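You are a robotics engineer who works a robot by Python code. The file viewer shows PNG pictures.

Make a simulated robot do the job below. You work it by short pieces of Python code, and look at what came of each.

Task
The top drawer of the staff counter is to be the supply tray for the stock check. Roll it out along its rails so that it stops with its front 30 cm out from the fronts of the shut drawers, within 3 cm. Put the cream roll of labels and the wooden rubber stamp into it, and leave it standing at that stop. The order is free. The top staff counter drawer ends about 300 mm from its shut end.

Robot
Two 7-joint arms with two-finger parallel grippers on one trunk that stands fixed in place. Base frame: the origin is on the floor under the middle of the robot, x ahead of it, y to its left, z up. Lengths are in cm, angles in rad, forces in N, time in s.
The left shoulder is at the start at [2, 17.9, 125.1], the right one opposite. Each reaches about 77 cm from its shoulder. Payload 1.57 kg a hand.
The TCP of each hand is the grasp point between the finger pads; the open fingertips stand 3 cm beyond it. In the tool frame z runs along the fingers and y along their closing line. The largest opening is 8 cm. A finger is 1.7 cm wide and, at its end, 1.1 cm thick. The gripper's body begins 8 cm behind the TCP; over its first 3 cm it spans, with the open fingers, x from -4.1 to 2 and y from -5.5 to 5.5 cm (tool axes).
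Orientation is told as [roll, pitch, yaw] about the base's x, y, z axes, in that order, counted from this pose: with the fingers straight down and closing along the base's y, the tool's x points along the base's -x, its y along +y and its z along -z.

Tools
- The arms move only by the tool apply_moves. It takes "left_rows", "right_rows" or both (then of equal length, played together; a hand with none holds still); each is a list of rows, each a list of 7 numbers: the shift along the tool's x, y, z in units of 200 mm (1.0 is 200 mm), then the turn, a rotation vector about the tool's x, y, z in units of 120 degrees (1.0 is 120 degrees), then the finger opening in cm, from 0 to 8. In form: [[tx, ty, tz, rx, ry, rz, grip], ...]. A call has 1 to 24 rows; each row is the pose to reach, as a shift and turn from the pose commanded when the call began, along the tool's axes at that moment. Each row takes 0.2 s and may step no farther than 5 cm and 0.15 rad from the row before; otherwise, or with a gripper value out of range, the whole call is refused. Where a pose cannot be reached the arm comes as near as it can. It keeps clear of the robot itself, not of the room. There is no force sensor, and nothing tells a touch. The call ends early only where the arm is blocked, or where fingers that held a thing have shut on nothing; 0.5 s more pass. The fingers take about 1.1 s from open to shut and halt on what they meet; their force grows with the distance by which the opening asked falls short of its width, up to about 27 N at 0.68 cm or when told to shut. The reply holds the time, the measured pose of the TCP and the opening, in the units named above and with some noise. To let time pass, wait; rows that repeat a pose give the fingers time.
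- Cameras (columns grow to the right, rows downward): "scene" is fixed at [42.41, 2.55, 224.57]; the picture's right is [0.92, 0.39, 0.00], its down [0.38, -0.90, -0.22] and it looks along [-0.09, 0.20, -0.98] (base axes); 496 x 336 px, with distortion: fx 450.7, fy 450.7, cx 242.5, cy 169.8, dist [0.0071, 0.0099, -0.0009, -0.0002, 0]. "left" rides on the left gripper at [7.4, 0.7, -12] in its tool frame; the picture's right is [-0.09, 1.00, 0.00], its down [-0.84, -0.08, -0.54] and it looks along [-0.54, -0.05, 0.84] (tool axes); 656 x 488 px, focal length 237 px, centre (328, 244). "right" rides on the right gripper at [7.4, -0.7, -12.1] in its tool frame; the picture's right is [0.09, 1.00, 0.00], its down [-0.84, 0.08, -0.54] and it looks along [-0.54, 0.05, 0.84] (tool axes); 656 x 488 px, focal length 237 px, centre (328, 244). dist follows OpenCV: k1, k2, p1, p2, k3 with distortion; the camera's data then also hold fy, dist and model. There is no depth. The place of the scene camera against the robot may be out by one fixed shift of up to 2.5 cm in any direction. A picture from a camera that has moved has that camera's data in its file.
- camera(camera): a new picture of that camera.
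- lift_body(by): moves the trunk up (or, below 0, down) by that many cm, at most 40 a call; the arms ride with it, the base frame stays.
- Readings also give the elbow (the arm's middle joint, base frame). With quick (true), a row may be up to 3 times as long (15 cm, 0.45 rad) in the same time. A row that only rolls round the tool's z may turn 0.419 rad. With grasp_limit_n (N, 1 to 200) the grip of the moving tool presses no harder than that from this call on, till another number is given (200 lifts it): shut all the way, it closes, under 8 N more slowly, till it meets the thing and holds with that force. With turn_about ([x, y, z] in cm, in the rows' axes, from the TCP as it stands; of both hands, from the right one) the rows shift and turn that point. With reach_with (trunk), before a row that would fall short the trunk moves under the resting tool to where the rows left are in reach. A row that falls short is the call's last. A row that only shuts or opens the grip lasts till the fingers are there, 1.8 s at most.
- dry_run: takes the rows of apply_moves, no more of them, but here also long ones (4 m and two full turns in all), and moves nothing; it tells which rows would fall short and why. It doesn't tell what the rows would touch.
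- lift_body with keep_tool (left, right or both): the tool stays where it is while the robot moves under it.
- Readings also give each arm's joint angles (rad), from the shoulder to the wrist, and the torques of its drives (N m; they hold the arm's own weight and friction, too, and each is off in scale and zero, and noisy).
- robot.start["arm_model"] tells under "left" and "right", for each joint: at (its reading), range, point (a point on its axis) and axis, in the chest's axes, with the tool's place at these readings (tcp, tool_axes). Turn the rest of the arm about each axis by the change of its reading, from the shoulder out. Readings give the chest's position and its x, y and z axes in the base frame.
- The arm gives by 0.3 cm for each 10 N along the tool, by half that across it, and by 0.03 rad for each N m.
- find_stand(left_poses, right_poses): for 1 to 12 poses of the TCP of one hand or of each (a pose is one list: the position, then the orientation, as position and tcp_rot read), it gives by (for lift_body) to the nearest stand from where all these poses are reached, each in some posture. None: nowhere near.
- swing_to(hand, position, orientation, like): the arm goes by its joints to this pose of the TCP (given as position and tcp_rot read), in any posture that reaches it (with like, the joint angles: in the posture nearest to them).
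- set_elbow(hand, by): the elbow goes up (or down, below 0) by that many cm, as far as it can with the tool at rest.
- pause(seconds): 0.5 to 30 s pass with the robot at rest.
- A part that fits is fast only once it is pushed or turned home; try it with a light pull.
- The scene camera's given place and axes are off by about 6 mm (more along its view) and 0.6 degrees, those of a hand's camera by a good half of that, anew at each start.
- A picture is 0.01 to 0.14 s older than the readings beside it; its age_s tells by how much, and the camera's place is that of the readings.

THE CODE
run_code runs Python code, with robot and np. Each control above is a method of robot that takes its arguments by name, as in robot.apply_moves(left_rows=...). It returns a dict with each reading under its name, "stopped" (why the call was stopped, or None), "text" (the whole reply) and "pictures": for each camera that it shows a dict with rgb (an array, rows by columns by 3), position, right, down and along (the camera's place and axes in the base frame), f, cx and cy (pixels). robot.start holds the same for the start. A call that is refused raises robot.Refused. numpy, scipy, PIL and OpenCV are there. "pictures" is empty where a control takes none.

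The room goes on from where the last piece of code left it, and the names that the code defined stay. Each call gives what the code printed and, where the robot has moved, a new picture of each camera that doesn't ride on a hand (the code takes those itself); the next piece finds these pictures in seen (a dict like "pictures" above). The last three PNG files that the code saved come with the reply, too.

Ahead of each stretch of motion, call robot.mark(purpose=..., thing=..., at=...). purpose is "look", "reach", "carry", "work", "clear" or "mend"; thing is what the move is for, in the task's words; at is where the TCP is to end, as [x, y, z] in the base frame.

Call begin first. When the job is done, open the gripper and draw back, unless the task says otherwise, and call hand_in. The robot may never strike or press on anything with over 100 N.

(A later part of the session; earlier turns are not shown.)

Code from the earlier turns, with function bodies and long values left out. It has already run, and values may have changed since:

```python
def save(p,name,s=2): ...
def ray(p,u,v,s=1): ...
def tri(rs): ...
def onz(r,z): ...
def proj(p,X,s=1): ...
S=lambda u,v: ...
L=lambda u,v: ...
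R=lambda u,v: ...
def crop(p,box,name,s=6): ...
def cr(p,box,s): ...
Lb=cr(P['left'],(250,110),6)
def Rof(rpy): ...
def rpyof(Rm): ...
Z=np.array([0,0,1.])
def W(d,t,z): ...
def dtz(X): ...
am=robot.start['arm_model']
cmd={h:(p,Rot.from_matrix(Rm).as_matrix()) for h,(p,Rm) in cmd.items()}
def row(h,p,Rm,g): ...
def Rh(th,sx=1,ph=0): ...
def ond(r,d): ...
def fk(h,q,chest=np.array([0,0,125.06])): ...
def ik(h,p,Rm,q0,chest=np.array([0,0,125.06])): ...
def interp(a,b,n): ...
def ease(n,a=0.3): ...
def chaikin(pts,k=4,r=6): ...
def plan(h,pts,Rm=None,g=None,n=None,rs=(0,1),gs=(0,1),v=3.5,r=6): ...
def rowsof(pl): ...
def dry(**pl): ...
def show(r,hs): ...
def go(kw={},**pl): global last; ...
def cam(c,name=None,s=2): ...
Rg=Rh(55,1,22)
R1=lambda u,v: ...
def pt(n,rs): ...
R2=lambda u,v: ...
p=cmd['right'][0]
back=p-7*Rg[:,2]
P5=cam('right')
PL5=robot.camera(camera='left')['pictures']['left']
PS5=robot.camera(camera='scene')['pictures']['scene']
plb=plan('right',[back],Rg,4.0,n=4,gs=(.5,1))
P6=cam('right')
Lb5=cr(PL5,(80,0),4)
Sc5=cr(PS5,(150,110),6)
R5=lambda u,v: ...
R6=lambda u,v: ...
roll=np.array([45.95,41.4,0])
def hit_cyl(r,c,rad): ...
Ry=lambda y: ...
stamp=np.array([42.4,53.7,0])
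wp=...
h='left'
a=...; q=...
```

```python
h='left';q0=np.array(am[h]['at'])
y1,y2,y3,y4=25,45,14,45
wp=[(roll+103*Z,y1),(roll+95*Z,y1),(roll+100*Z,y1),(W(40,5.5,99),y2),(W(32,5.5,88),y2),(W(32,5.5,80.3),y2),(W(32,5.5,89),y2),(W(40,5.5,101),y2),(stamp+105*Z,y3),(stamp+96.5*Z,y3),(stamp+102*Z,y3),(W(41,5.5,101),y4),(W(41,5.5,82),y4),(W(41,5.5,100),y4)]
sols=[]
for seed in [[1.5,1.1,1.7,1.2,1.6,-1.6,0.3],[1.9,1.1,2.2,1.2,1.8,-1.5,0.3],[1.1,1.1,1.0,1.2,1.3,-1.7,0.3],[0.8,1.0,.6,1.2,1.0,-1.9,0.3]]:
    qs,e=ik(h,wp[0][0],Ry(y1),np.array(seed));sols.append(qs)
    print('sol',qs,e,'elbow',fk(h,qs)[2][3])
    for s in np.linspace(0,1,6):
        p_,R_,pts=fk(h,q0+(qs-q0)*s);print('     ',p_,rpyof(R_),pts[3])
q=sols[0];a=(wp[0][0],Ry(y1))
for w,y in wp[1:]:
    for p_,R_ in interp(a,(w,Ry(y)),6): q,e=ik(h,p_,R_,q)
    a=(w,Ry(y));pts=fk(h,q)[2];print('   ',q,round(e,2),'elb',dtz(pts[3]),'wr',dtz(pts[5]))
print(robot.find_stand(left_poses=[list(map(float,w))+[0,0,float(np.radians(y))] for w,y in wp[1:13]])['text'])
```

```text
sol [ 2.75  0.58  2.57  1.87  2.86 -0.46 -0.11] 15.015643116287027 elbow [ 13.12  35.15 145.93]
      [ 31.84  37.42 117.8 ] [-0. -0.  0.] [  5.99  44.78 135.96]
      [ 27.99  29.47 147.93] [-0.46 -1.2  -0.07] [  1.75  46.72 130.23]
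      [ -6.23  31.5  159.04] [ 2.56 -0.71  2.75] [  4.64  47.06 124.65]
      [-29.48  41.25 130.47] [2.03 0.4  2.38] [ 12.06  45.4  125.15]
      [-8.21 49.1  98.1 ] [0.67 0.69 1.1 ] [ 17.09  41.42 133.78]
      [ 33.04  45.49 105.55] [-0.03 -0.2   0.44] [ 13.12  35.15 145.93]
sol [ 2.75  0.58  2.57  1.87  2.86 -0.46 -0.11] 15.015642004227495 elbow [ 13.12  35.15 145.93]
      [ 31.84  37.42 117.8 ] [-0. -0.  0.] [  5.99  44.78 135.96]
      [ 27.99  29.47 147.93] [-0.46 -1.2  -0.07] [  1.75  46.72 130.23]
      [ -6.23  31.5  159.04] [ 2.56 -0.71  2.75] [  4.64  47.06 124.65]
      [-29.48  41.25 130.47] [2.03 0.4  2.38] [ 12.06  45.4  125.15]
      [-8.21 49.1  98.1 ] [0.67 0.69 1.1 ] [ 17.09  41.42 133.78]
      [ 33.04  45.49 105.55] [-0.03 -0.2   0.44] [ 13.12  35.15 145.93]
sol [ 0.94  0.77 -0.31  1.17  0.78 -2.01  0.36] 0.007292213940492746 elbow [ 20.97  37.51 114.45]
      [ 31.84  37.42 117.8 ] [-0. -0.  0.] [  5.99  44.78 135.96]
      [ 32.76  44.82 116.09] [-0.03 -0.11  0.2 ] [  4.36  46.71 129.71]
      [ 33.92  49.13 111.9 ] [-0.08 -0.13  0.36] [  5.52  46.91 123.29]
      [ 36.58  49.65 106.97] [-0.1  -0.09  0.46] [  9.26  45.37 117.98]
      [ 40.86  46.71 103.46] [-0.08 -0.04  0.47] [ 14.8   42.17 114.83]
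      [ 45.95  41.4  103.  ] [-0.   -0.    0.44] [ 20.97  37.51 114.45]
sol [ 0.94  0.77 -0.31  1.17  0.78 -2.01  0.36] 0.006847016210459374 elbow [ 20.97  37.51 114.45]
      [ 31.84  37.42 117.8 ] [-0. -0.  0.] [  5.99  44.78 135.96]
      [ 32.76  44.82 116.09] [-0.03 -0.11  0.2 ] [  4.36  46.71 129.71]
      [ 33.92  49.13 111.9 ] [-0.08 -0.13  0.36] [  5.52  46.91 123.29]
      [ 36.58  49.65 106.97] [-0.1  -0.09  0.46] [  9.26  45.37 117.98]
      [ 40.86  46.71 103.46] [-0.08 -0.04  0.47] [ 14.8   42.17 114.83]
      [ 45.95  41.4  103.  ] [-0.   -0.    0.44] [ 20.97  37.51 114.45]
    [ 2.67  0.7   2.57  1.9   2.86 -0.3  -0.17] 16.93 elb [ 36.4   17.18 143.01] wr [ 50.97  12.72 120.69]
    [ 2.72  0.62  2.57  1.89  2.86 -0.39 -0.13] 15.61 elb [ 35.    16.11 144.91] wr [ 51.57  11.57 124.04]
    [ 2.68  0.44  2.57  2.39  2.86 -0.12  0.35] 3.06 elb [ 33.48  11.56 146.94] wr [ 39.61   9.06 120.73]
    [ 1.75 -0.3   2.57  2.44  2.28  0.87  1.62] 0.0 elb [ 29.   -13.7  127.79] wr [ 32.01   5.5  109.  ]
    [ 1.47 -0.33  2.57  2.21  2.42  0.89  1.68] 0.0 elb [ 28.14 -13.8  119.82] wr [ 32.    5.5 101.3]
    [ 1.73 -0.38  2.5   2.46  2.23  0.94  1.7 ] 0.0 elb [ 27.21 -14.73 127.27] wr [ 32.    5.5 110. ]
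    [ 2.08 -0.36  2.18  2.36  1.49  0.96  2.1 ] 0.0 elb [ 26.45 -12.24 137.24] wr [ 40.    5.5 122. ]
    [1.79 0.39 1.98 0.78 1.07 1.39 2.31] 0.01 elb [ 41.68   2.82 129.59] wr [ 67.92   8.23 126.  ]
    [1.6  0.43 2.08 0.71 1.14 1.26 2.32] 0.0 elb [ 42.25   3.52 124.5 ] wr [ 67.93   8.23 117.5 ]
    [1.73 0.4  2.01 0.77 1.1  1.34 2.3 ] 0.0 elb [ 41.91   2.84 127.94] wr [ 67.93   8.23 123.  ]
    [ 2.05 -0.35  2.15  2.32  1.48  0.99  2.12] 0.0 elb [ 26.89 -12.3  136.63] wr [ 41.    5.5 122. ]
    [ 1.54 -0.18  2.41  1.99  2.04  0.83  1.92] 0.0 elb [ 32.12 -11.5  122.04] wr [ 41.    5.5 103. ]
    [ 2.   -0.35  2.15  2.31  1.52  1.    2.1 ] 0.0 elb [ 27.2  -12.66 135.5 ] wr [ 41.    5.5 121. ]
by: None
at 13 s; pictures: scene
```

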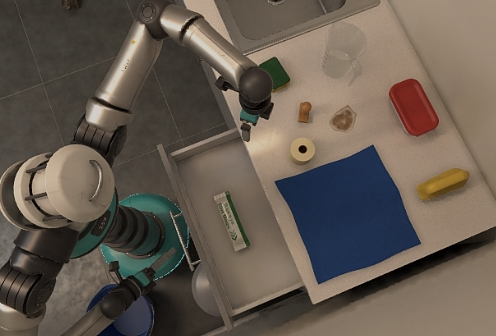

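```python
sols=[]
for seed in [[1.2,0.9,-0.8,1.2,1.1,-1.8,0.3],[1.5,1.0,-1.4,1.2,1.5,-1.6,0.3],[1.9,1.0,-2.0,1.2,1.9,-1.4,0.3]]:
    qs,e=ik(h,wp[0][0],Ry(y1),np.array(seed));sols.append(qs)
    print('sol',qs,e,'elbow',fk(h,qs)[2][3])
    for s in np.linspace(0,1,6):
        p_,R_,pts=fk(h,q0+(qs-q0)*s);print('     ',p_,rpyof(R_),pts[3])
q=sols[1];a=(wp[0][0],Ry(y1))
for w,y in wp[1:]:
    for p_,R_ in interp(a,(w,Ry(y)),6): q,e=ik(h,p_,R_,q)
    a=(w,Ry(y));pts=fk(h,q)[2];print('   ',q,round(e,2),'elb',dtz(pts[3]),'wr',dtz(pts[5]),robot.find_stand(left_poses=[list(map(float,w))+[0,0,float(np.radians(y))]])['text'])
print('lower trunk')
for dz in [-8,-12]:
  ch=np.array([0,0,125.06+dz]);q=q0.copy();a=(cmd[h][0]+dz*Z,cmd[h][1])
  for w,y in wp:
    for p_,R_ in interp(a,(w,Ry(y)),6): q,e=ik(h,p_,R_,q,ch)
    a=(w,Ry(y));pts=fk(h,q,ch)[2];print(dz,'   ',q,round(e,2),'elb',dtz(pts[3]))
```

```text
sol [ 1.1   0.95 -0.77  1.17  1.15 -1.82  0.5 ] 0.0014119648918419615 elbow [ 19.53  40.39 118.43]
      [ 31.84  37.42 117.8 ] [-0. -0.  0.] [  5.99  44.78 135.96]
      [ 32.25  44.03 115.32] [-0.07 -0.07  0.23] [  4.14  46.58 130.55]
      [ 33.37  47.42 110.7 ] [-0.13 -0.06  0.4 ] [  5.05  47.02 124.97]
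      [ 36.22  47.44 105.89] [-0.15 -0.01  0.47] [  8.49  46.08 120.48]
      [ 40.67  44.96 102.87] [-0.11  0.02  0.47] [ 13.7   43.82 118.12]
      [ 45.95  41.4  103.  ] [0.   0.   0.44] [ 19.53  40.39 118.43]
sol [ 1.46  1.05 -1.42  1.17  1.5  -1.6   0.55] 0.00139145624702514 elbow [ 18.93  41.73 123.52]
      [ 31.84  37.42 117.8 ] [-0. -0.  0.] [  5.99  44.78 135.96]
      [ 31.7   43.41 114.21] [-0.12 -0.03  0.27] [  3.71  46.54 130.9 ]
      [ 32.93  45.57 108.72] [-0.22  0.01  0.42] [  4.65  47.05 125.71]
      [ 36.17  44.54 103.78] [-0.24  0.07  0.47] [  8.36  46.32 122.07]
      [ 40.78  42.36 101.43] [-0.17  0.08  0.46] [ 13.66  44.48 121.2 ]
      [ 45.95  41.4  103.  ] [-0.    0.    0.44] [ 18.93  41.73 123.52]
sol [ 1.85  1.01 -2.09  1.17  1.82 -1.38  0.53] 0.001508358667985561 elbow [ 19.31  41.26 128.52]
      [ 31.84  37.42 117.8 ] [-0. -0.  0.] [  5.99  44.78 135.96]
      [ 31.26  42.47 112.59] [-0.19  0.01  0.28] [  3.37  46.65 130.45]
      [ 32.94  42.49 105.83] [-0.34  0.09  0.42] [  4.9   47.04 125.03]
      [ 36.69  39.64 100.72] [-0.36  0.16  0.43] [  9.58  46.04 122.21]
      [41.27 38.07 99.2 ] [-0.24  0.14  0.41] [ 15.22  43.97 123.41]
      [ 45.95  41.4  103.  ] [-0.    0.    0.44] [ 19.31  41.26 128.52]
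    [ 1.3   1.01 -1.45  1.11  1.49 -1.41  0.53] 0.0 elb [ 42.65  15.53 120.59] wr [ 61.78  -3.   116.  ] by: -10.0
    [ 1.4   1.04 -1.43  1.16  1.49 -1.52  0.55] 0.0 elb [ 42.78  16.16 122.45] wr [ 61.78  -3.   121.  ] by: 0.0
    [ 1.28  1.65 -1.5   2.34  1.43 -1.4   1.5 ] 0.0 elb [ 35.13  31.6  125.06] wr [ 40.01   5.5  120.  ] by: 0.0
    [ 1.    1.48 -1.77  2.43  0.91 -1.14  1.89] 0.0 elb [ 37.29  28.76 121.7 ] wr [ 32.    5.5 109. ] by: 0.0
    [ 0.87  1.31 -1.85  2.21  0.74 -0.98  1.97] 0.0 elb [ 38.48  25.76 117.97] wr [ 32.    5.5 101.3] by: 0.0
    [ 1.02  1.5  -1.75  2.46  0.94 -1.17  1.88] 0.0 elb [ 37.07  29.12 122.11] wr [ 32.    5.5 110. ] by: 0.0
    [ 1.3   1.66 -1.44  2.36  1.49 -1.46  1.49] 0.0 elb [ 34.9   31.83 125.33] wr [ 40.    5.5 122. ] by: 0.0
    [ 1.5   1.09 -1.38  0.78  1.46 -1.64 -0.08] 0.01 elb [ 42.61  17.61 124.51] wr [ 67.92   8.23 126.  ] by: None
    [ 1.31  1.05 -1.39  0.71  1.53 -1.44 -0.11] 0.0 elb [ 42.53  16.73 121.15] wr [ 67.93   8.23 117.5 ] by: None
    [ 1.43  1.09 -1.39  0.77  1.48 -1.57 -0.08] 0.0 elb [ 42.58  17.58 123.35] wr [ 67.93   8.23 123.  ] by: None
    [ 1.31  1.65 -1.45  2.32  1.49 -1.46  1.46] 0.0 elb [ 35.06  31.66 125.25] wr [ 41.01   5.5  122.  ] by: 0.0
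    [ 0.97  1.37 -1.75  1.99  1.08 -0.94  1.58] 0.0 elb [ 38.53  26.46 119.88] wr [ 41.    5.5 103. ] by: 0.0
    [ 1.28  1.64 -1.46  2.31  1.47 -1.43  1.46] 0.0 elb [ 35.17  31.56 125.17] wr [ 41.    5.5 121. ] by: 0.0
lower trunk
-8     [-0.88  2.31  0.5   1.13  2.21 -1.35  0.41] 0.0 elb [ 40.94  13.65 128.36]
-8     [-1.04  2.29  0.49  1.17  2.19 -1.16  0.43] 0.0 elb [ 42.09  13.06 125.21]
-8     [-0.93  2.3   0.49  1.16  2.2  -1.27  0.42] 0.0 elb [ 41.38  13.58 127.26]
-8     [ 0.13  2.12 -0.31  2.36  1.88 -1.09  1.37] 0.0 elb [ 32.51  28.71 131.64]
-8     [-0.34  1.75 -0.17  2.51  1.28 -1.13  1.8 ] 1.9 elb [ 37.31  28.68 120.69]
-8     [-0.35  1.34 -0.31  2.44  0.9  -1.34  1.73] 0.0 elb [ 33.86  31.31 109.1 ]
-8     [-0.18  1.71 -0.26  2.51  1.33 -1.21  1.76] 2.2 elb [ 36.76  29.56 119.73]
-8     [ 0.25  2.02 -0.29  2.34  1.88 -1.26  1.39] 0.0 elb [ 32.5   30.41 129.33]
-8     [-0.96  2.25  0.44  0.68  2.28 -1.5  -0.21] 0.02 elb [ 41.7   14.83 125.95]
-8     [-1.11  2.19  0.45  0.78  2.3  -1.3  -0.18] 0.0 elb [ 42.43  15.42 122.85]
-8     [-1.    2.22  0.44  0.74  2.28 -1.43 -0.19] 0.0 elb [ 41.92  15.31 125.  ]
-8     [ 0.13  2.19 -0.29  2.3   1.98 -1.09  1.28] 0.0 elb [ 31.55  28.09 133.43]
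-8     [-0.77  1.92  0.02  2.18  1.31 -0.79  1.65] 0.0 elb [ 39.71  24.31 122.37]
-8     [ 0.09  2.19 -0.3   2.31  1.96 -1.04  1.29] 0.0 elb [ 31.87  27.61 133.57]
-12     [-0.82  2.34  0.5   1.08  2.23 -1.44  0.39] 0.0 elb [ 40.34  13.37 125.73]
-12     [-0.95  2.3   0.49  1.16  2.2  -1.25  0.43] 0.0 elb [ 41.51  13.48 122.91]
-12     [-0.86  2.32  0.5   1.12  2.22 -1.37  0.41] 0.0 elb [ 40.78  13.59 124.74]
-12     [ 0.25  2.1  -0.26  2.33  1.98 -1.25  1.34] 0.0 elb [ 31.41  30.05 127.33]
-12     [-0.06  1.81 -0.27  2.51  1.5  -1.19  1.71] 2.87 elb [ 36.32  29.34 118.95]
-12     [-0.14  1.54 -0.45  2.51  1.06 -1.26  1.81] 0.48 elb [ 36.11  30.37 110.62]
-12     [ 0.16  1.73 -0.4   2.51  1.53 -1.32  1.68] 3.02 elb [ 35.89  30.41 116.83]
-12     [ 0.38  1.93 -0.2   2.3   1.95 -1.49  1.4 ] 0.0 elb [ 32.72  31.51 123.02]
-12     [-0.96  2.29  0.49  0.54  2.27 -1.63 -0.26] 0.02 elb [ 41.6   13.49 122.66]
-12     [-1.03  2.2   0.47  0.76  2.26 -1.4  -0.18] 0.0 elb [ 42.07  15.58 120.3 ]
-12     [-0.96  2.25  0.48  0.65  2.26 -1.54 -0.22] 0.0 elb [ 41.69  14.65 122.05]
-12     [ 0.28  2.07 -0.21  2.26  2.01 -1.35  1.31] 0.0 elb [ 31.52  30.35 126.77]
-12     [-0.09  1.62 -0.34  2.25  1.33 -1.2   1.5 ] 0.0 elb [ 36.49  30.08 113.31]
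-12     [ 0.29  2.01 -0.22  2.28  1.96 -1.37  1.34] 0.0 elb [ 32.27  30.73 125.18]
at 13 s; pictures: scene
```

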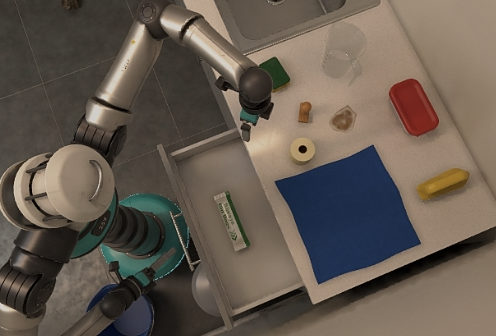

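```python
y1=30
pre=roll+106.5*Z
qs,e=ik('left',pre,Ry(y1),np.array([1.4,1.03,-1.2,1.17,1.4,-1.7,0.6]));print(qs,e)
for s in np.linspace(0,1,9): print(fk('left',q0+(qs-q0)*s)[0])
robot.mark(purpose='reach',thing='cream roll of labels',at=(roll+95*Z).tolist())
r=robot.swing_to(hand='left',position=pre.tolist(),orientation=[0,0,float(np.radians(y1))],like=qs.tolist())
cmd['left']=(pre,Ry(y1));show(r,['left','right'])
PL7=cam('left');PR7=cam('right')
```

```text
[ 1.41  1.03 -1.21  1.17  1.4  -1.75  0.63] 0.00022086766042413007
[ 31.84  37.42 117.8 ]
[ 31.7   41.7  116.42]
[ 31.82  44.62 113.98]
[ 32.61  46.05 110.98]
[ 34.24  46.15 108.04]
[ 36.63  45.25 105.74]
[ 39.54  43.83 104.53]
[ 42.73  42.4  104.7 ]
[ 45.95  41.4  106.5 ]
stopped None clock 15.8 chest [-0.09, 0.07, 125.09]
left [ 45.86  41.46 106.54] dtz [ 61.76  -2.9  106.54] err [-0.09  0.06  0.04] rot [-0.002, 0.004, 0.525] rerr 0.005 w 8.01 elbow dtz [ 42.98  15.83 122.4 ] 
  q [1.365, 1.018, -1.127, 1.161, 1.365, -1.772, 0.625] tau [16.15, 2.34, 5.98, 0.87, 0.06, -0.11, -0.13]
right [19.88 -2.84 84.63] dtz [ 12.11 -16.02  84.63] err [-0.12 -0.05  0.02] rot [0.993, 0.217, -0.47] rerr 0.002 w 4.02 elbow dtz [-26.16 -32.1  107.91] 
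  q [0.058, 1.028, -1.166, 2.143, -2.464, 0.197, -1.587] tau [3.57, 4.51, 3.03, 4.88, -0.06, -0.81, -0.02]
at 16 s; pictures: scene, left.png, right.png
```

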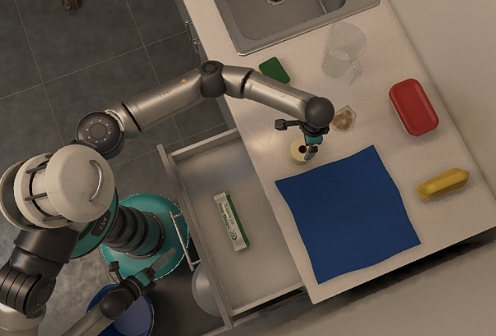

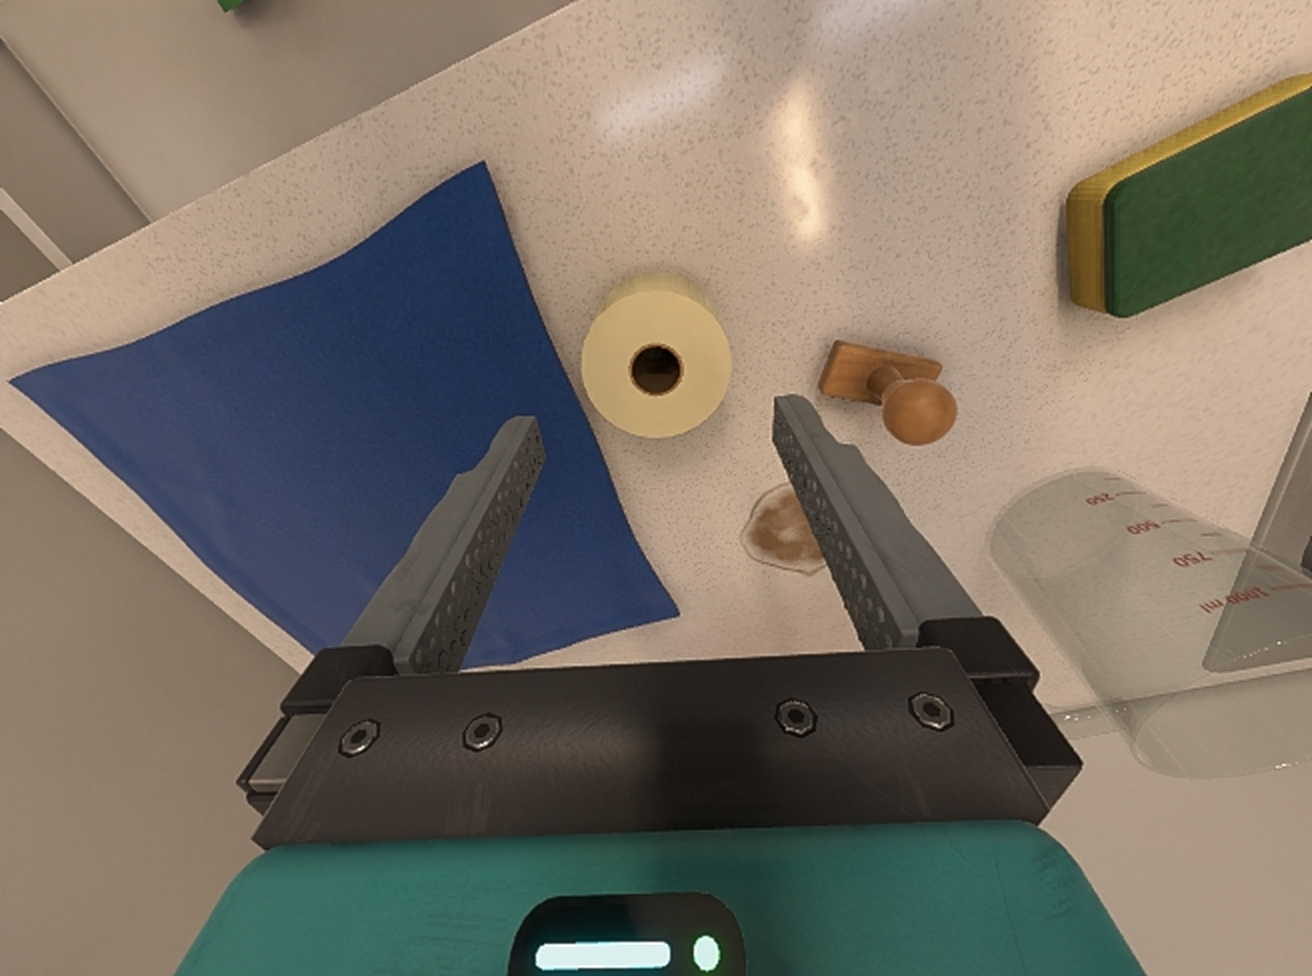

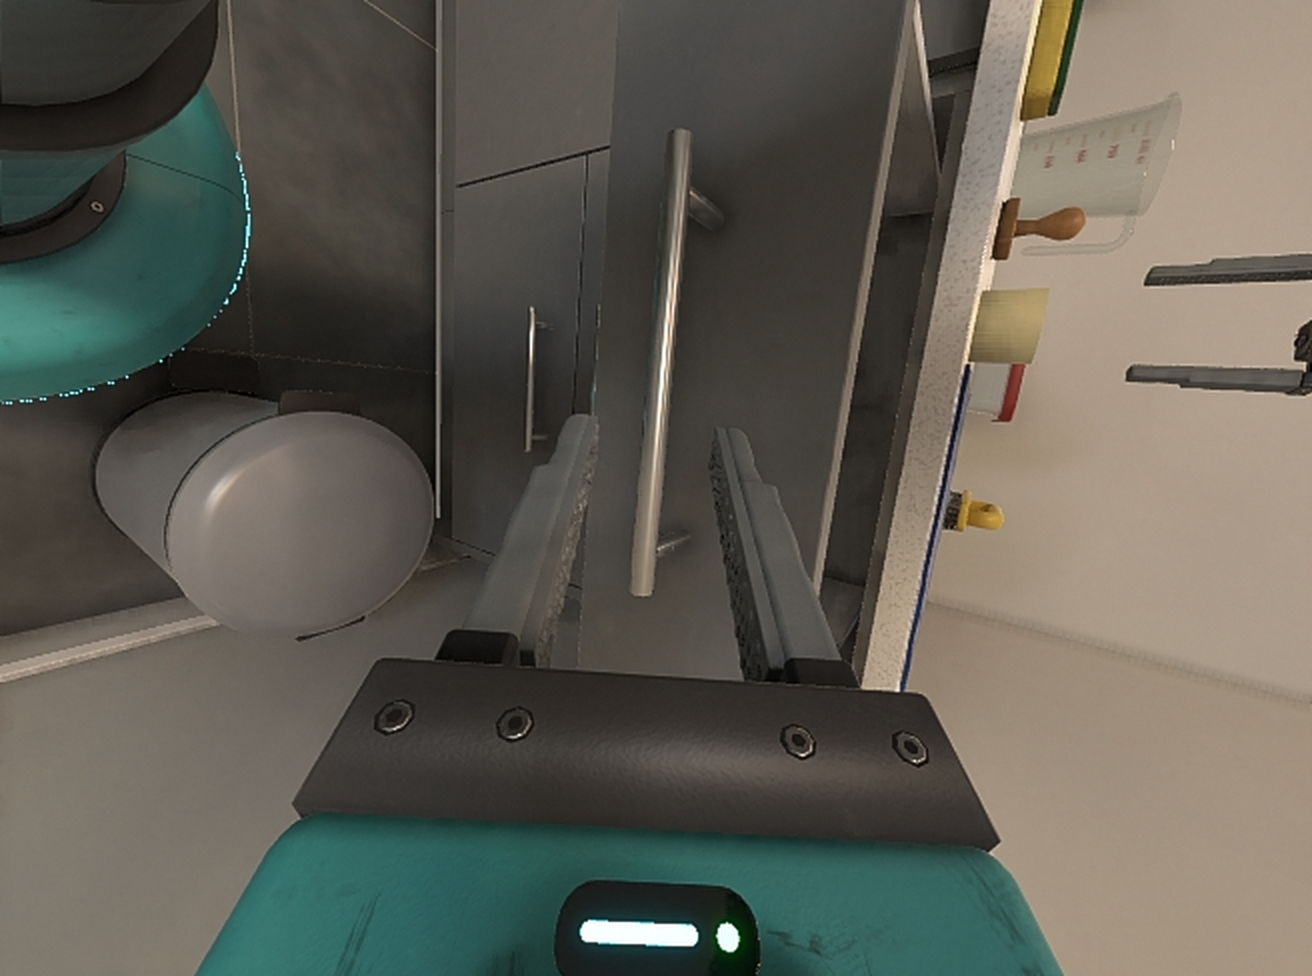

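```python
L7=lambda u,v:ray(PL7,u,v,2)
def tool(X,h='left'): return cmd[h][1].T@(np.array(X)-cmd[h][0])
pt('roll',[L7(656,369),Lb(664,789),R(1078,439)]);pt('roll',[L7(656,369),Lb(664,789)])
for q in [(656,369),(581,366),(732,362),(655,291),(657,438)]: X=onz(L7(*q),96.45);print(X,tool(X))
print('tips',[tool(onz(L7(*q),103.54)) for q in [(536,418),(545,457),(775,398),(773,441)]])
pt('ball',[L7(919,411),L(884,434),R(1272,414),R6(1067,222)]);pt('ball',[L7(919,411),L(884,434)])
pt('A',[L7(485,161),L(590,422)]);pt('B',[L7(680,614),L(817,596)])
print([onz(L7(*q),92.5) for q in [(838,342),(942,364),(826,394)]])
pt('pack3',[Lb5(547,789),L7(225,13)])
for z in [75,76,77]: print(z,[dtz(onz(L7(*q),z)) for q in [(2,39),(150,220)]])
R7=lambda u,v:ray(PR7,u,v,2)
for sgn in [1,-1]: print(proj(PR7,cmd['left'][0]+cmd['left'][1]@np.array([0,sgn*4.5,3]),2))
```

```text
roll [46.14 41.32 96.53] dtz [61.85 -3.19 96.53] [0.26 0.25 0.44]
roll [46.   41.32 96.29] dtz [61.76 -3.09 96.29] [0.12 0.12]
[45.93 41.19 96.45] [ 0.12 -0.18 10.05]
[47.3  37.9  96.45] [ 0.58 -3.7  10.05]
[44.12 44.29 96.45] [ 0.14  3.42 10.05]
[42.79 39.69 96.45] [ 3.59  0.09 10.05]
[49.22 42.77 96.45] [-3.51 -0.45 10.05]
tips [array([ 1.14, -4.19,  2.96]), array([-0.38, -4.21,  2.96]), array([1.15, 3.93, 2.96]), array([-0.46,  3.93,  2.96])]
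ball [42.43 53.61 97.43] dtz [67.89  8.14 97.43] [0.33 0.35 0.49 0.26]
ball [42.36 53.91 96.73] dtz [68.05  8.41 96.73] [0.11 0.11]
A [41.76 30.45 91.41] dtz [51.09 -7.82 91.41] [0.07 0.07]
B [65.89 52.62 90.8 ] dtz [83.83 -9.08 90.8 ] [0.06 0.06]
[array([41.61, 50.06, 92.5 ]), array([40.17, 56.05, 92.5 ]), array([44.35, 51.25, 92.5 ])]
pack3 [42.22 10.92 78.91] dtz [ 37.65 -22.    78.91] [0.16 0.16]
75 [array([ 31.7, -39.6,  75. ]), array([ 43.1 , -39.59,  75.  ])]
76 [array([ 32.23, -38.7 ,  76.  ]), array([ 43.37, -38.7 ,  76.  ])]
77 [array([ 32.76, -37.8 ,  77.  ]), array([ 43.63, -37.8 ,  77.  ])]
[1145.29  272.36]
[1126.77  367.71]
at 16 s; pictures: none, as the robot has not moved
```

```python
gr=np.array([46.1,41.45,95.0])
pl=plan('left',[gr],n=7);dry(left=pl)
robot.mark(purpose='reach',thing='cream roll of labels',at=gr.tolist())
r=go(left=pl)
PL8=cam('left');PR8=robot.camera(camera='right')['pictures']['right'];crop(PR8,(456,70,656,220),'a.png',5)
```

```text
dry: {'left': 7} every row is in reach
stopped None clock 17.7 chest [-0.09, 0.07, 125.04]
left [46.06 41.54 95.01] dtz [61.95 -2.98 95.01] err [-0.04  0.09  0.01] rot [-0.004, 0.004, 0.525] rerr 0.006 w 8.01 elbow dtz [ 42.25  15.48 118.27] 
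  q [1.159, 0.984, -1.192, 1.091, 1.363, -1.494, 0.597] tau [15.89, 3.75, 5.77, 1.03, -0.03, -0.14, -0.03]
at 18 s; pictures: scene, left.png, a.png
```

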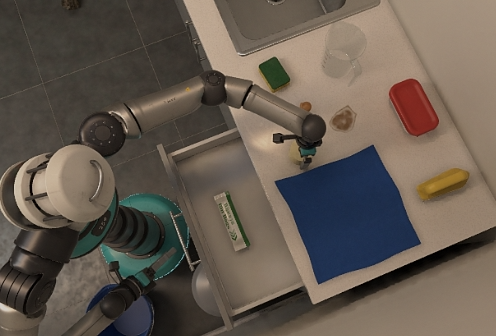

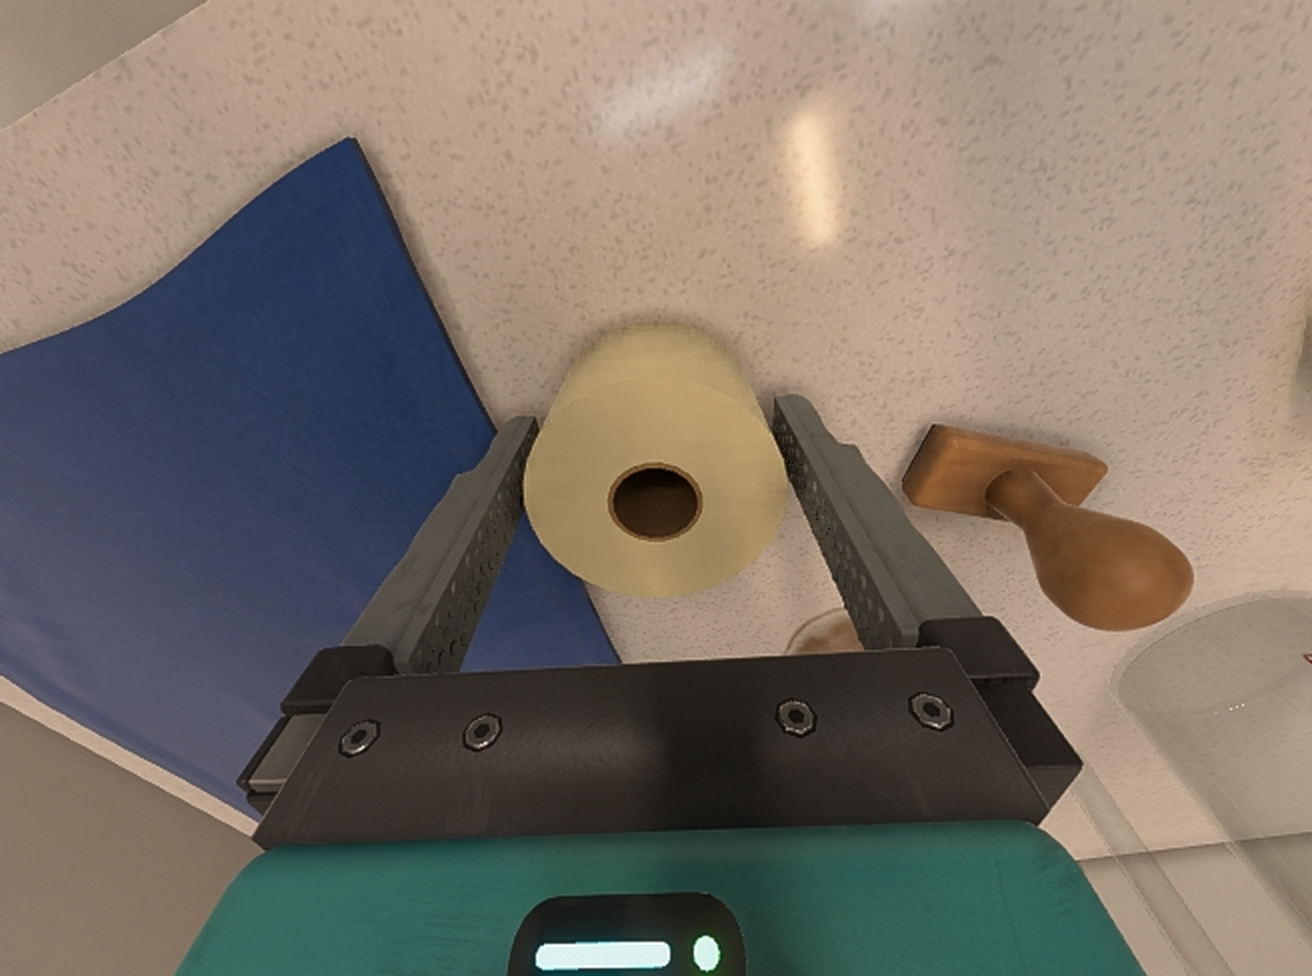

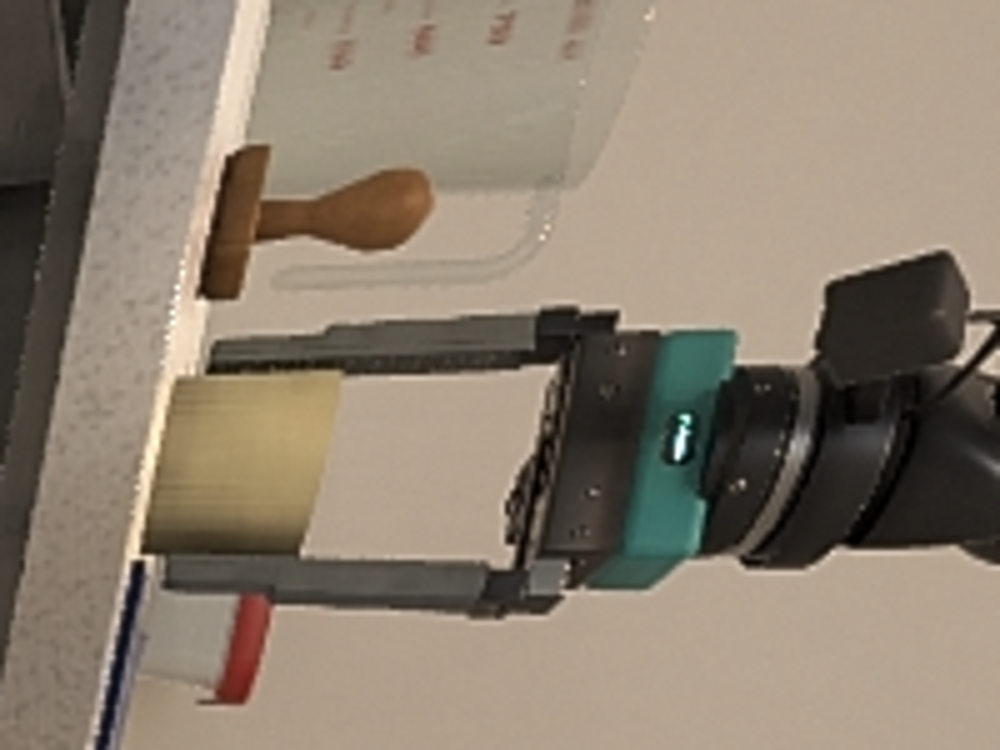

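```python
r=go({'grasp_limit_n':18},left=[(gr,Ry(y1),0.0)])
if 6.5<r['left_gripper_width']<7.6:
    above=W(32.8,5.3,86)
    pl=plan('left',[gr+5.5*Z,W(39,5.3,100.5),W(32.8,5.3,92.5),above],Ry(45),rs=(.1,.8),r=5)
    t=robot.dry_run(left_rows=[row('left',*x) for x in pl]+[row('left',W(32.8,5.3,80),Ry(45),0)])['text'];print(len(pl),t)
    for x in pl: print(dtz(x[0]))
```

```text
stopped None clock 18.6 chest [-0.09, 0.07, 125.04]
left [46.06 41.51 95.  ] dtz [61.93 -3.   95.  ] err [-0.04  0.06  0.  ] rot [-0.002, 0.002, 0.525] rerr 0.003 w 7.13 elbow dtz [ 42.25  15.48 118.27] 
  q [1.159, 0.983, -1.192, 1.091, 1.361, -1.494, 0.599] tau [16.16, 4.16, 5.71, 0.5, 0.12, -0.21, -0.14]
19 every row is in reach
[61.92 -3.07 95.29]
[61.92 -3.07 96.17]
[61.92 -3.07 97.63]
[61.22 -2.82 99.45]
[ 58.95  -1.99 100.38]
[ 55.97  -0.9  100.5 ]
[ 52.86   0.24 100.5 ]
[ 49.74   1.38 100.5 ]
[ 46.62   2.52 100.5 ]
[ 43.51   3.65 100.49]
[40.4   4.63 99.94]
[37.6   5.19 98.29]
[35.4   5.3  95.83]
[33.76  5.3  93.11]
[32.94  5.3  90.64]
[32.8   5.3  88.61]
[32.8   5.3  87.16]
[32.8   5.3  86.29]
[32.8  5.3 86. ]
at 19 s; pictures: scene
```

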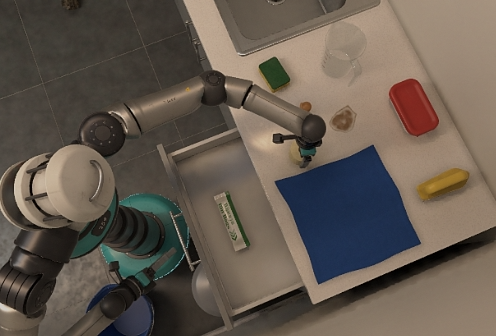

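```python
robot.mark(purpose='carry',thing='cream roll of labels',at=W(32.8,5.3,80.3).tolist())
r=go(left=pl)
PL9=cam('left');PS9=cam('scene',s=3)
```

```text
stopped None clock 22.7 chest [-0.08, 0.08, 125.04]
left [19.48 26.89 86.02] dtz [32.77  5.35 86.02] err [-0.06  0.02  0.02] rot [0.001, -0.001, 0.787] rerr 0.002 w 7.13 elbow dtz [ 37.03  28.48 120.03] 
  q [0.635, 1.443, -1.428, 2.358, 0.885, -1.133, 1.852] tau [5.98, 6.84, 4.17, 2.44, 0.15, -0.09, -0.12]
at 23 s; pictures: scene, left.png, scene.png
```

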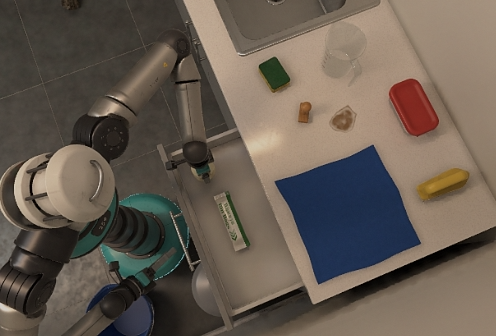

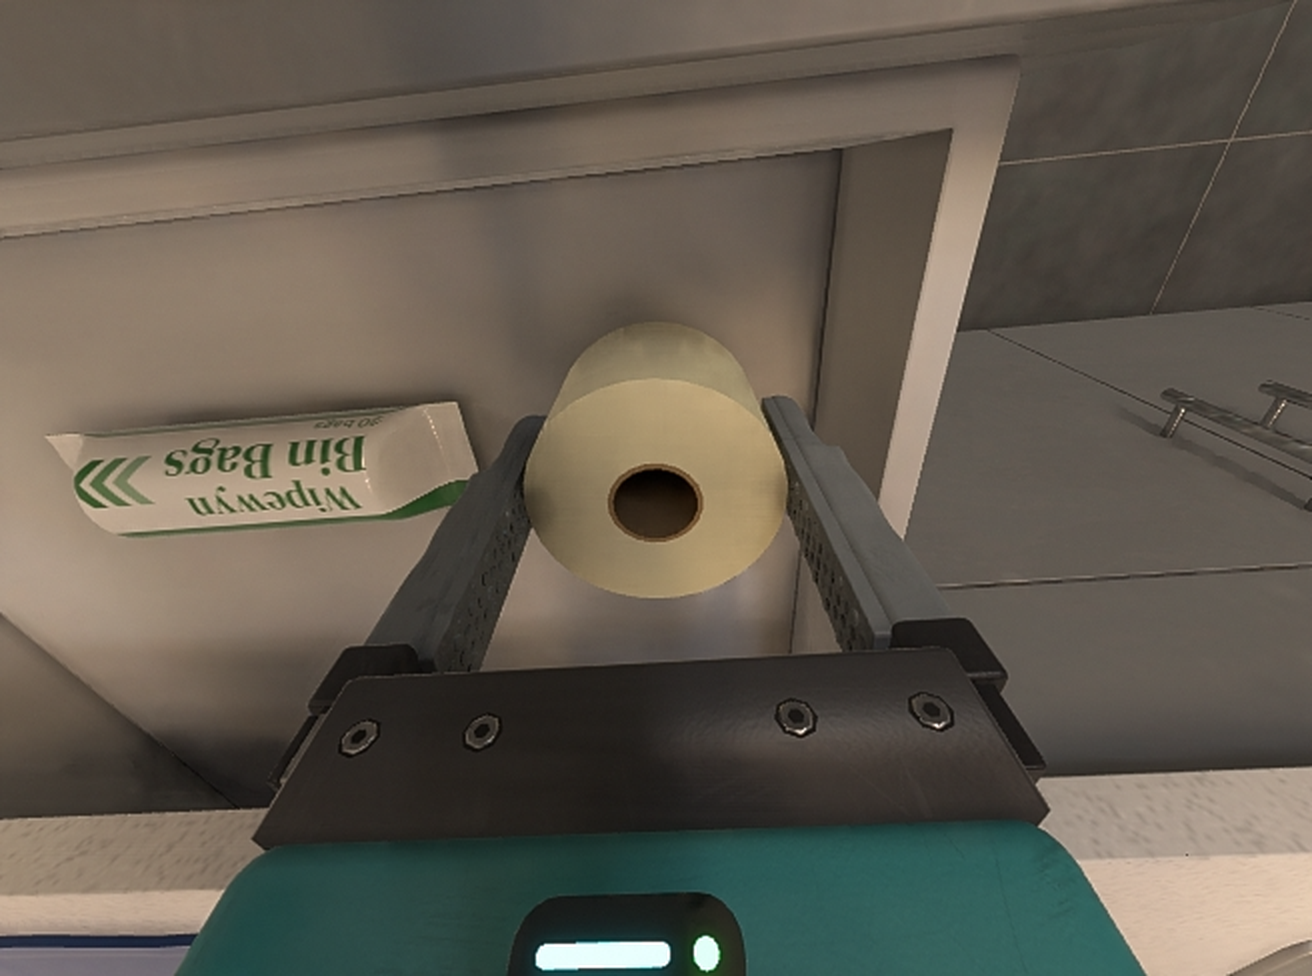

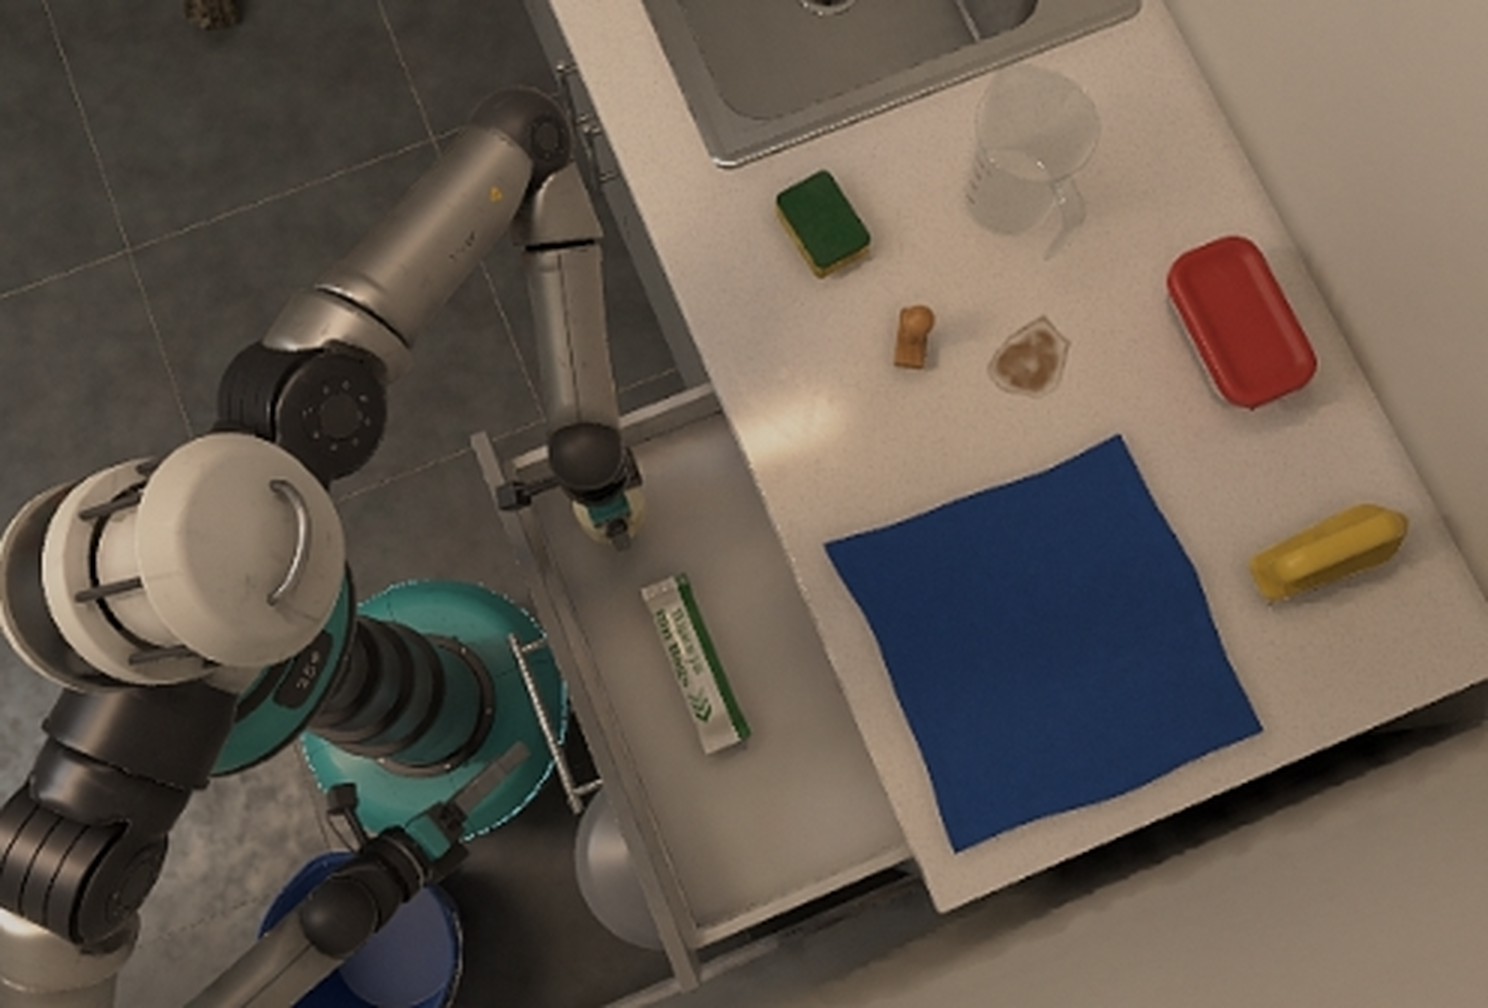

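```python
L9=lambda u,v:ray(PL9,u,v,2);L8=lambda u,v:ray(PL8,u,v,2)
for z in [74,75,75.5,76,76.5,77]:
    print(z,'left edge t: L9',[round(dtz(onz(L9(*q),z))[1],2) for q in [(842,149),(816,400),(792,640)]],'L5',[round(dtz(onz(Lb5(*q),z))[1],2) for q in [(765,8),(1105,365)]],
      '| right edge t: L9',[round(dtz(onz(L9(*q),z))[1],2) for q in [(2,614),(235,805)]],'L5',round(dtz(onz(Lb5(550,1010),z))[1],2),'L7',round(dtz(onz(L7(150,220),z))[1],2),
      '| front d: L9',[round(dtz(onz(L9(*q),z))[0],2) for q in [(842,149),(500,184),(10,238)]],'L5',[round(dtz(onz(Lb5(*q),z))[0],2) for q in [(253,838),(628,0)]])
pt('pack1',[Lb5(630,427),L9(457,402)]);pt('pack4',[Lb5(461,731),L9(46,435)])
pt('A',[L7(485,161),L(590,422),L8(350,139)])
pt('ball',[L7(919,411),L(884,434),L8(1115,570)])
pt('roll top',[L7(656,369),Lb(664,789),L8(655,502)])
print('roll bottom',hit_cyl(L8(655,321),np.array([46.0,41.3,0]),3.57))
for a,b,c in [((838,342),(937,427),(968,560)),((942,364),(1108,466),(1190,492))]: pt('stamp base',[L7(*a),L8(*b),Lb(*c)])
```

```text
74 left edge t: L9 [np.float64(13.74), np.float64(13.71), np.float64(13.71)] L5 [np.float64(13.37), np.float64(13.37)] | right edge t: L9 [np.float64(-43.75), np.float64(-43.42)] L5 -40.27 L7 -40.49 | front d: L9 [np.float64(24.88), np.float64(24.83), np.float64(24.89)] L5 [np.float64(24.12), np.float64(24.09)]
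75 left edge t: L9 [np.float64(13.42), np.float64(13.39), np.float64(13.39)] L5 [np.float64(13.3), np.float64(13.31)] | right edge t: L9 [np.float64(-41.68), np.float64(-41.36)] L5 -39.37 L7 -39.59 | front d: L9 [np.float64(24.9), np.float64(24.85), np.float64(24.91)] L5 [np.float64(24.48), np.float64(24.45)]
75.5 left edge t: L9 [np.float64(13.26), np.float64(13.23), np.float64(13.23)] L5 [np.float64(13.27), np.float64(13.28)] | right edge t: L9 [np.float64(-40.64), np.float64(-40.33)] L5 -38.92 L7 -39.14 | front d: L9 [np.float64(24.91), np.float64(24.86), np.float64(24.92)] L5 [np.float64(24.66), np.float64(24.63)]
76 left edge t: L9 [np.float64(13.1), np.float64(13.07), np.float64(13.07)] L5 [np.float64(13.24), np.float64(13.25)] | right edge t: L9 [np.float64(-39.61), np.float64(-39.3)] L5 -38.47 L7 -38.7 | front d: L9 [np.float64(24.92), np.float64(24.87), np.float64(24.93)] L5 [np.float64(24.84), np.float64(24.81)]
76.5 left edge t: L9 [np.float64(12.94), np.float64(12.91), np.float64(12.91)] L5 [np.float64(13.21), np.float64(13.22)] | right edge t: L9 [np.float64(-38.57), np.float64(-38.28)] L5 -38.03 L7 -38.25 | front d: L9 [np.float64(24.93), np.float64(24.88), np.float64(24.94)] L5 [np.float64(25.02), np.float64(24.99)]
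77 left edge t: L9 [np.float64(12.78), np.float64(12.75), np.float64(12.75)] L5 [np.float64(13.18), np.float64(13.18)] | right edge t: L9 [np.float64(-37.54), np.float64(-37.25)] L5 -37.58 L7 -37.8 | front d: L9 [np.float64(24.94), np.float64(24.89), np.float64(24.95)] L5 [np.float64(25.2), np.float64(25.17)]
pack1 [25.32 20.79 78.71] dtz [32.62 -3.09 78.71] [0.21 0.21]
pack4 [38.43  7.4  78.92] dtz [ 32.48 -21.83  78.92] [0.14 0.14]
A [41.78 30.44 91.41] dtz [51.1  -7.84 91.41] [0.06 0.09 0.06]
ball [42.25 53.78 96.99] dtz [67.88  8.39 96.99] [0.15 0.11 0.06]
roll top [46.01 41.32 96.27] dtz [61.77 -3.1  96.27] [0.11 0.12 0.02]
roll bottom [42.77 39.78 91.04]
stamp base [41.81 50.55 91.61] dtz [65.29  6.41 91.61] [0.13 0.15 0.27]
stamp base [40.22 56.29 92.37] dtz [68.2  11.6  92.37] [0.13 0.06 0.08]
at 23 s; pictures: none, as the robot has not moved
```

```python
put=W(32.3,5.3,80.3)
pl=plan('left',[put],n=6);dry(left=pl)
robot.mark(purpose='carry',thing='cream roll of labels',at=put.tolist())
r=go(left=pl)
PL10=cam('left')
```

```text
dry: {'left': 6} every row is in reach
stopped None clock 24.2 chest [0.0, -0.02, 124.98]
left [19.25 26.65 80.65] dtz [32.44  5.35 80.65] err [0.07 0.13 0.35] rot [0.001, -0.001, 0.787] rerr 0.002 w 7.13 elbow dtz [ 37.86  26.91 117.37] 
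  q [0.634, 1.328, -1.567, 2.21, 0.764, -1.035, 1.899] tau [5.13, 4.62, 2.57, 1.07, 0.03, 0.41, -0.1]
at 24 s; pictures: scene, left.png
```

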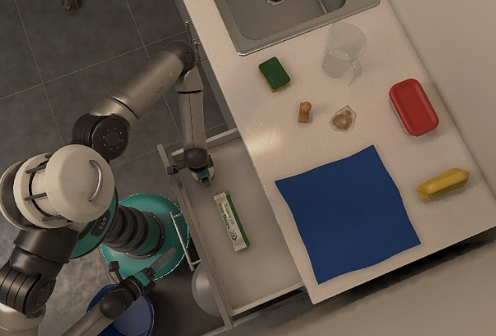

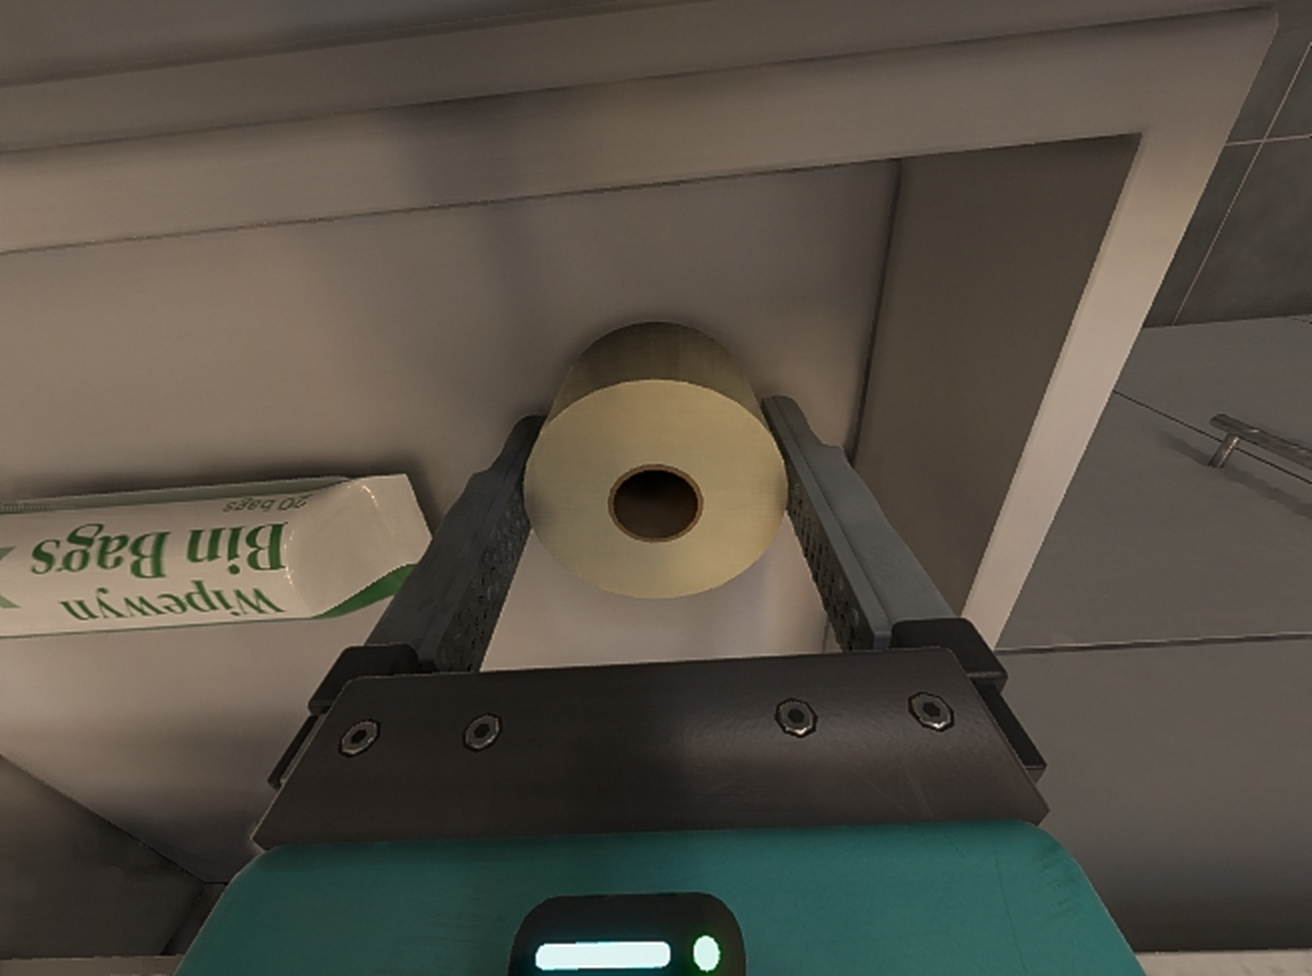

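```python
robot.mark(purpose='clear',thing='cream roll of labels',at=(put+7*Z).tolist())
r=go(left=[(put,Ry(45),8.0)])
print('jug rim',[onz(S(*q),106) for q in [(1038,130),(1010,185),(1040,193),(1080,215)]])
stamp=np.array([42.3,53.75,0]);pres=stamp+104.5*Z
pl=plan('left',[put+11*Z,W(40,6,100.5),W(50,6.5,104.5),pres],Ry(16),5.5,rs=(.3,.95),gs=(.4,.9),r=4.5)
for x in pl: print(dtz(x[0]),x[2])
print(robot.dry_run(left_rows=[row('left',*x) for x in pl]+[row('left',stamp+96.6*Z,Ry(16),5.5)])['text'])
```

```text
stopped None clock 24.7 chest [-0.02, 0.03, 125.06]
left [19.19 26.45 80.22] dtz [32.25  5.25 80.22] err [ 0.01 -0.07 -0.08] rot [0.001, -0.001, 0.787] rerr 0.002 w 8.0 elbow dtz [ 37.66  26.82 116.93] 
  q [0.627, 1.318, -1.573, 2.199, 0.752, -1.03, 1.906] tau [5.91, 6.95, 3.51, 2.58, -0.06, -0.09, -0.03]
jug rim [array([ 44.97,  73.12, 106.  ]), array([ 44.46,  66.73, 106.  ]), array([ 47.37,  67.06, 106.  ]), array([ 51.62,  66.4 , 106.  ])]
[32.3   5.3  80.58] 8.0
[32.3   5.3  81.41] 8.0
[32.3   5.3  82.79] 8.0
[32.3   5.3  84.73] 8.0
[32.31  5.3  87.22] 8.0
[32.76  5.34 90.21] 8.0
[34.17  5.47 93.35] 8.0
[36.3   5.66 96.08] 8.0
[38.63  5.86 98.66] 8.0
[ 41.38   6.05 100.77] 7.668282312925171
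[ 44.5    6.22 102.3 ] 7.328146258503401
[ 47.75   6.4  103.5 ] 6.9880102040816325
[ 51.13   6.65 104.26] 6.647874149659864
[ 54.59   6.97 104.5 ] 6.307738095238095
[ 58.02   7.32 104.5 ] 5.970117346938779
[ 61.04   7.63 104.5 ] 5.673456349206353
[ 63.51   7.88 104.5 ] 5.5
[ 65.43   8.08 104.5 ] 5.5
[ 66.8    8.22 104.5 ] 5.5
[ 67.62   8.31 104.5 ] 5.5
[ 67.89   8.33 104.5 ] 5.5
every row is in reach
at 25 s; pictures: scene
```

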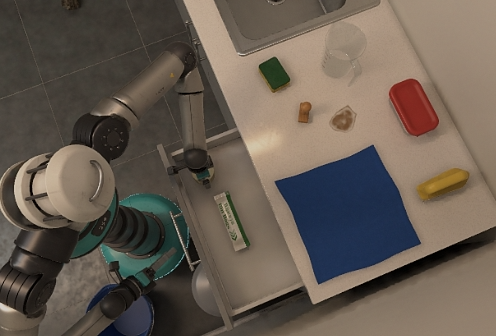

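```python
robot.mark(purpose='reach',thing='wooden rubber stamp',at=(stamp+96.6*Z).tolist())
r=go(left=pl)
PL11=cam('left');PR11=robot.camera(camera='right')['pictures']['right'];crop(PR11,(456,30,656,180),'a.png',5)
print(proj(PL11,stamp+97*Z,2))
```

```text
stopped None clock 29.3 chest [0.11, -0.0, 125.03]
left [ 42.26  53.72 104.39] dtz [ 67.84   8.34 104.39] err [-0.04 -0.03 -0.11] rot [0.003, 0.001, 0.281] rerr 0.004 w 5.41 elbow dtz [ 42.38  17.27 122.72] 
  q [1.346, 1.077, -1.084, 0.791, 1.286, -1.698, -0.049] tau [14.22, 3.45, 4.56, 1.34, 0.07, -0.07, -0.04]
[659.57 389.31]
at 29 s; pictures: scene, left.png, a.png
```

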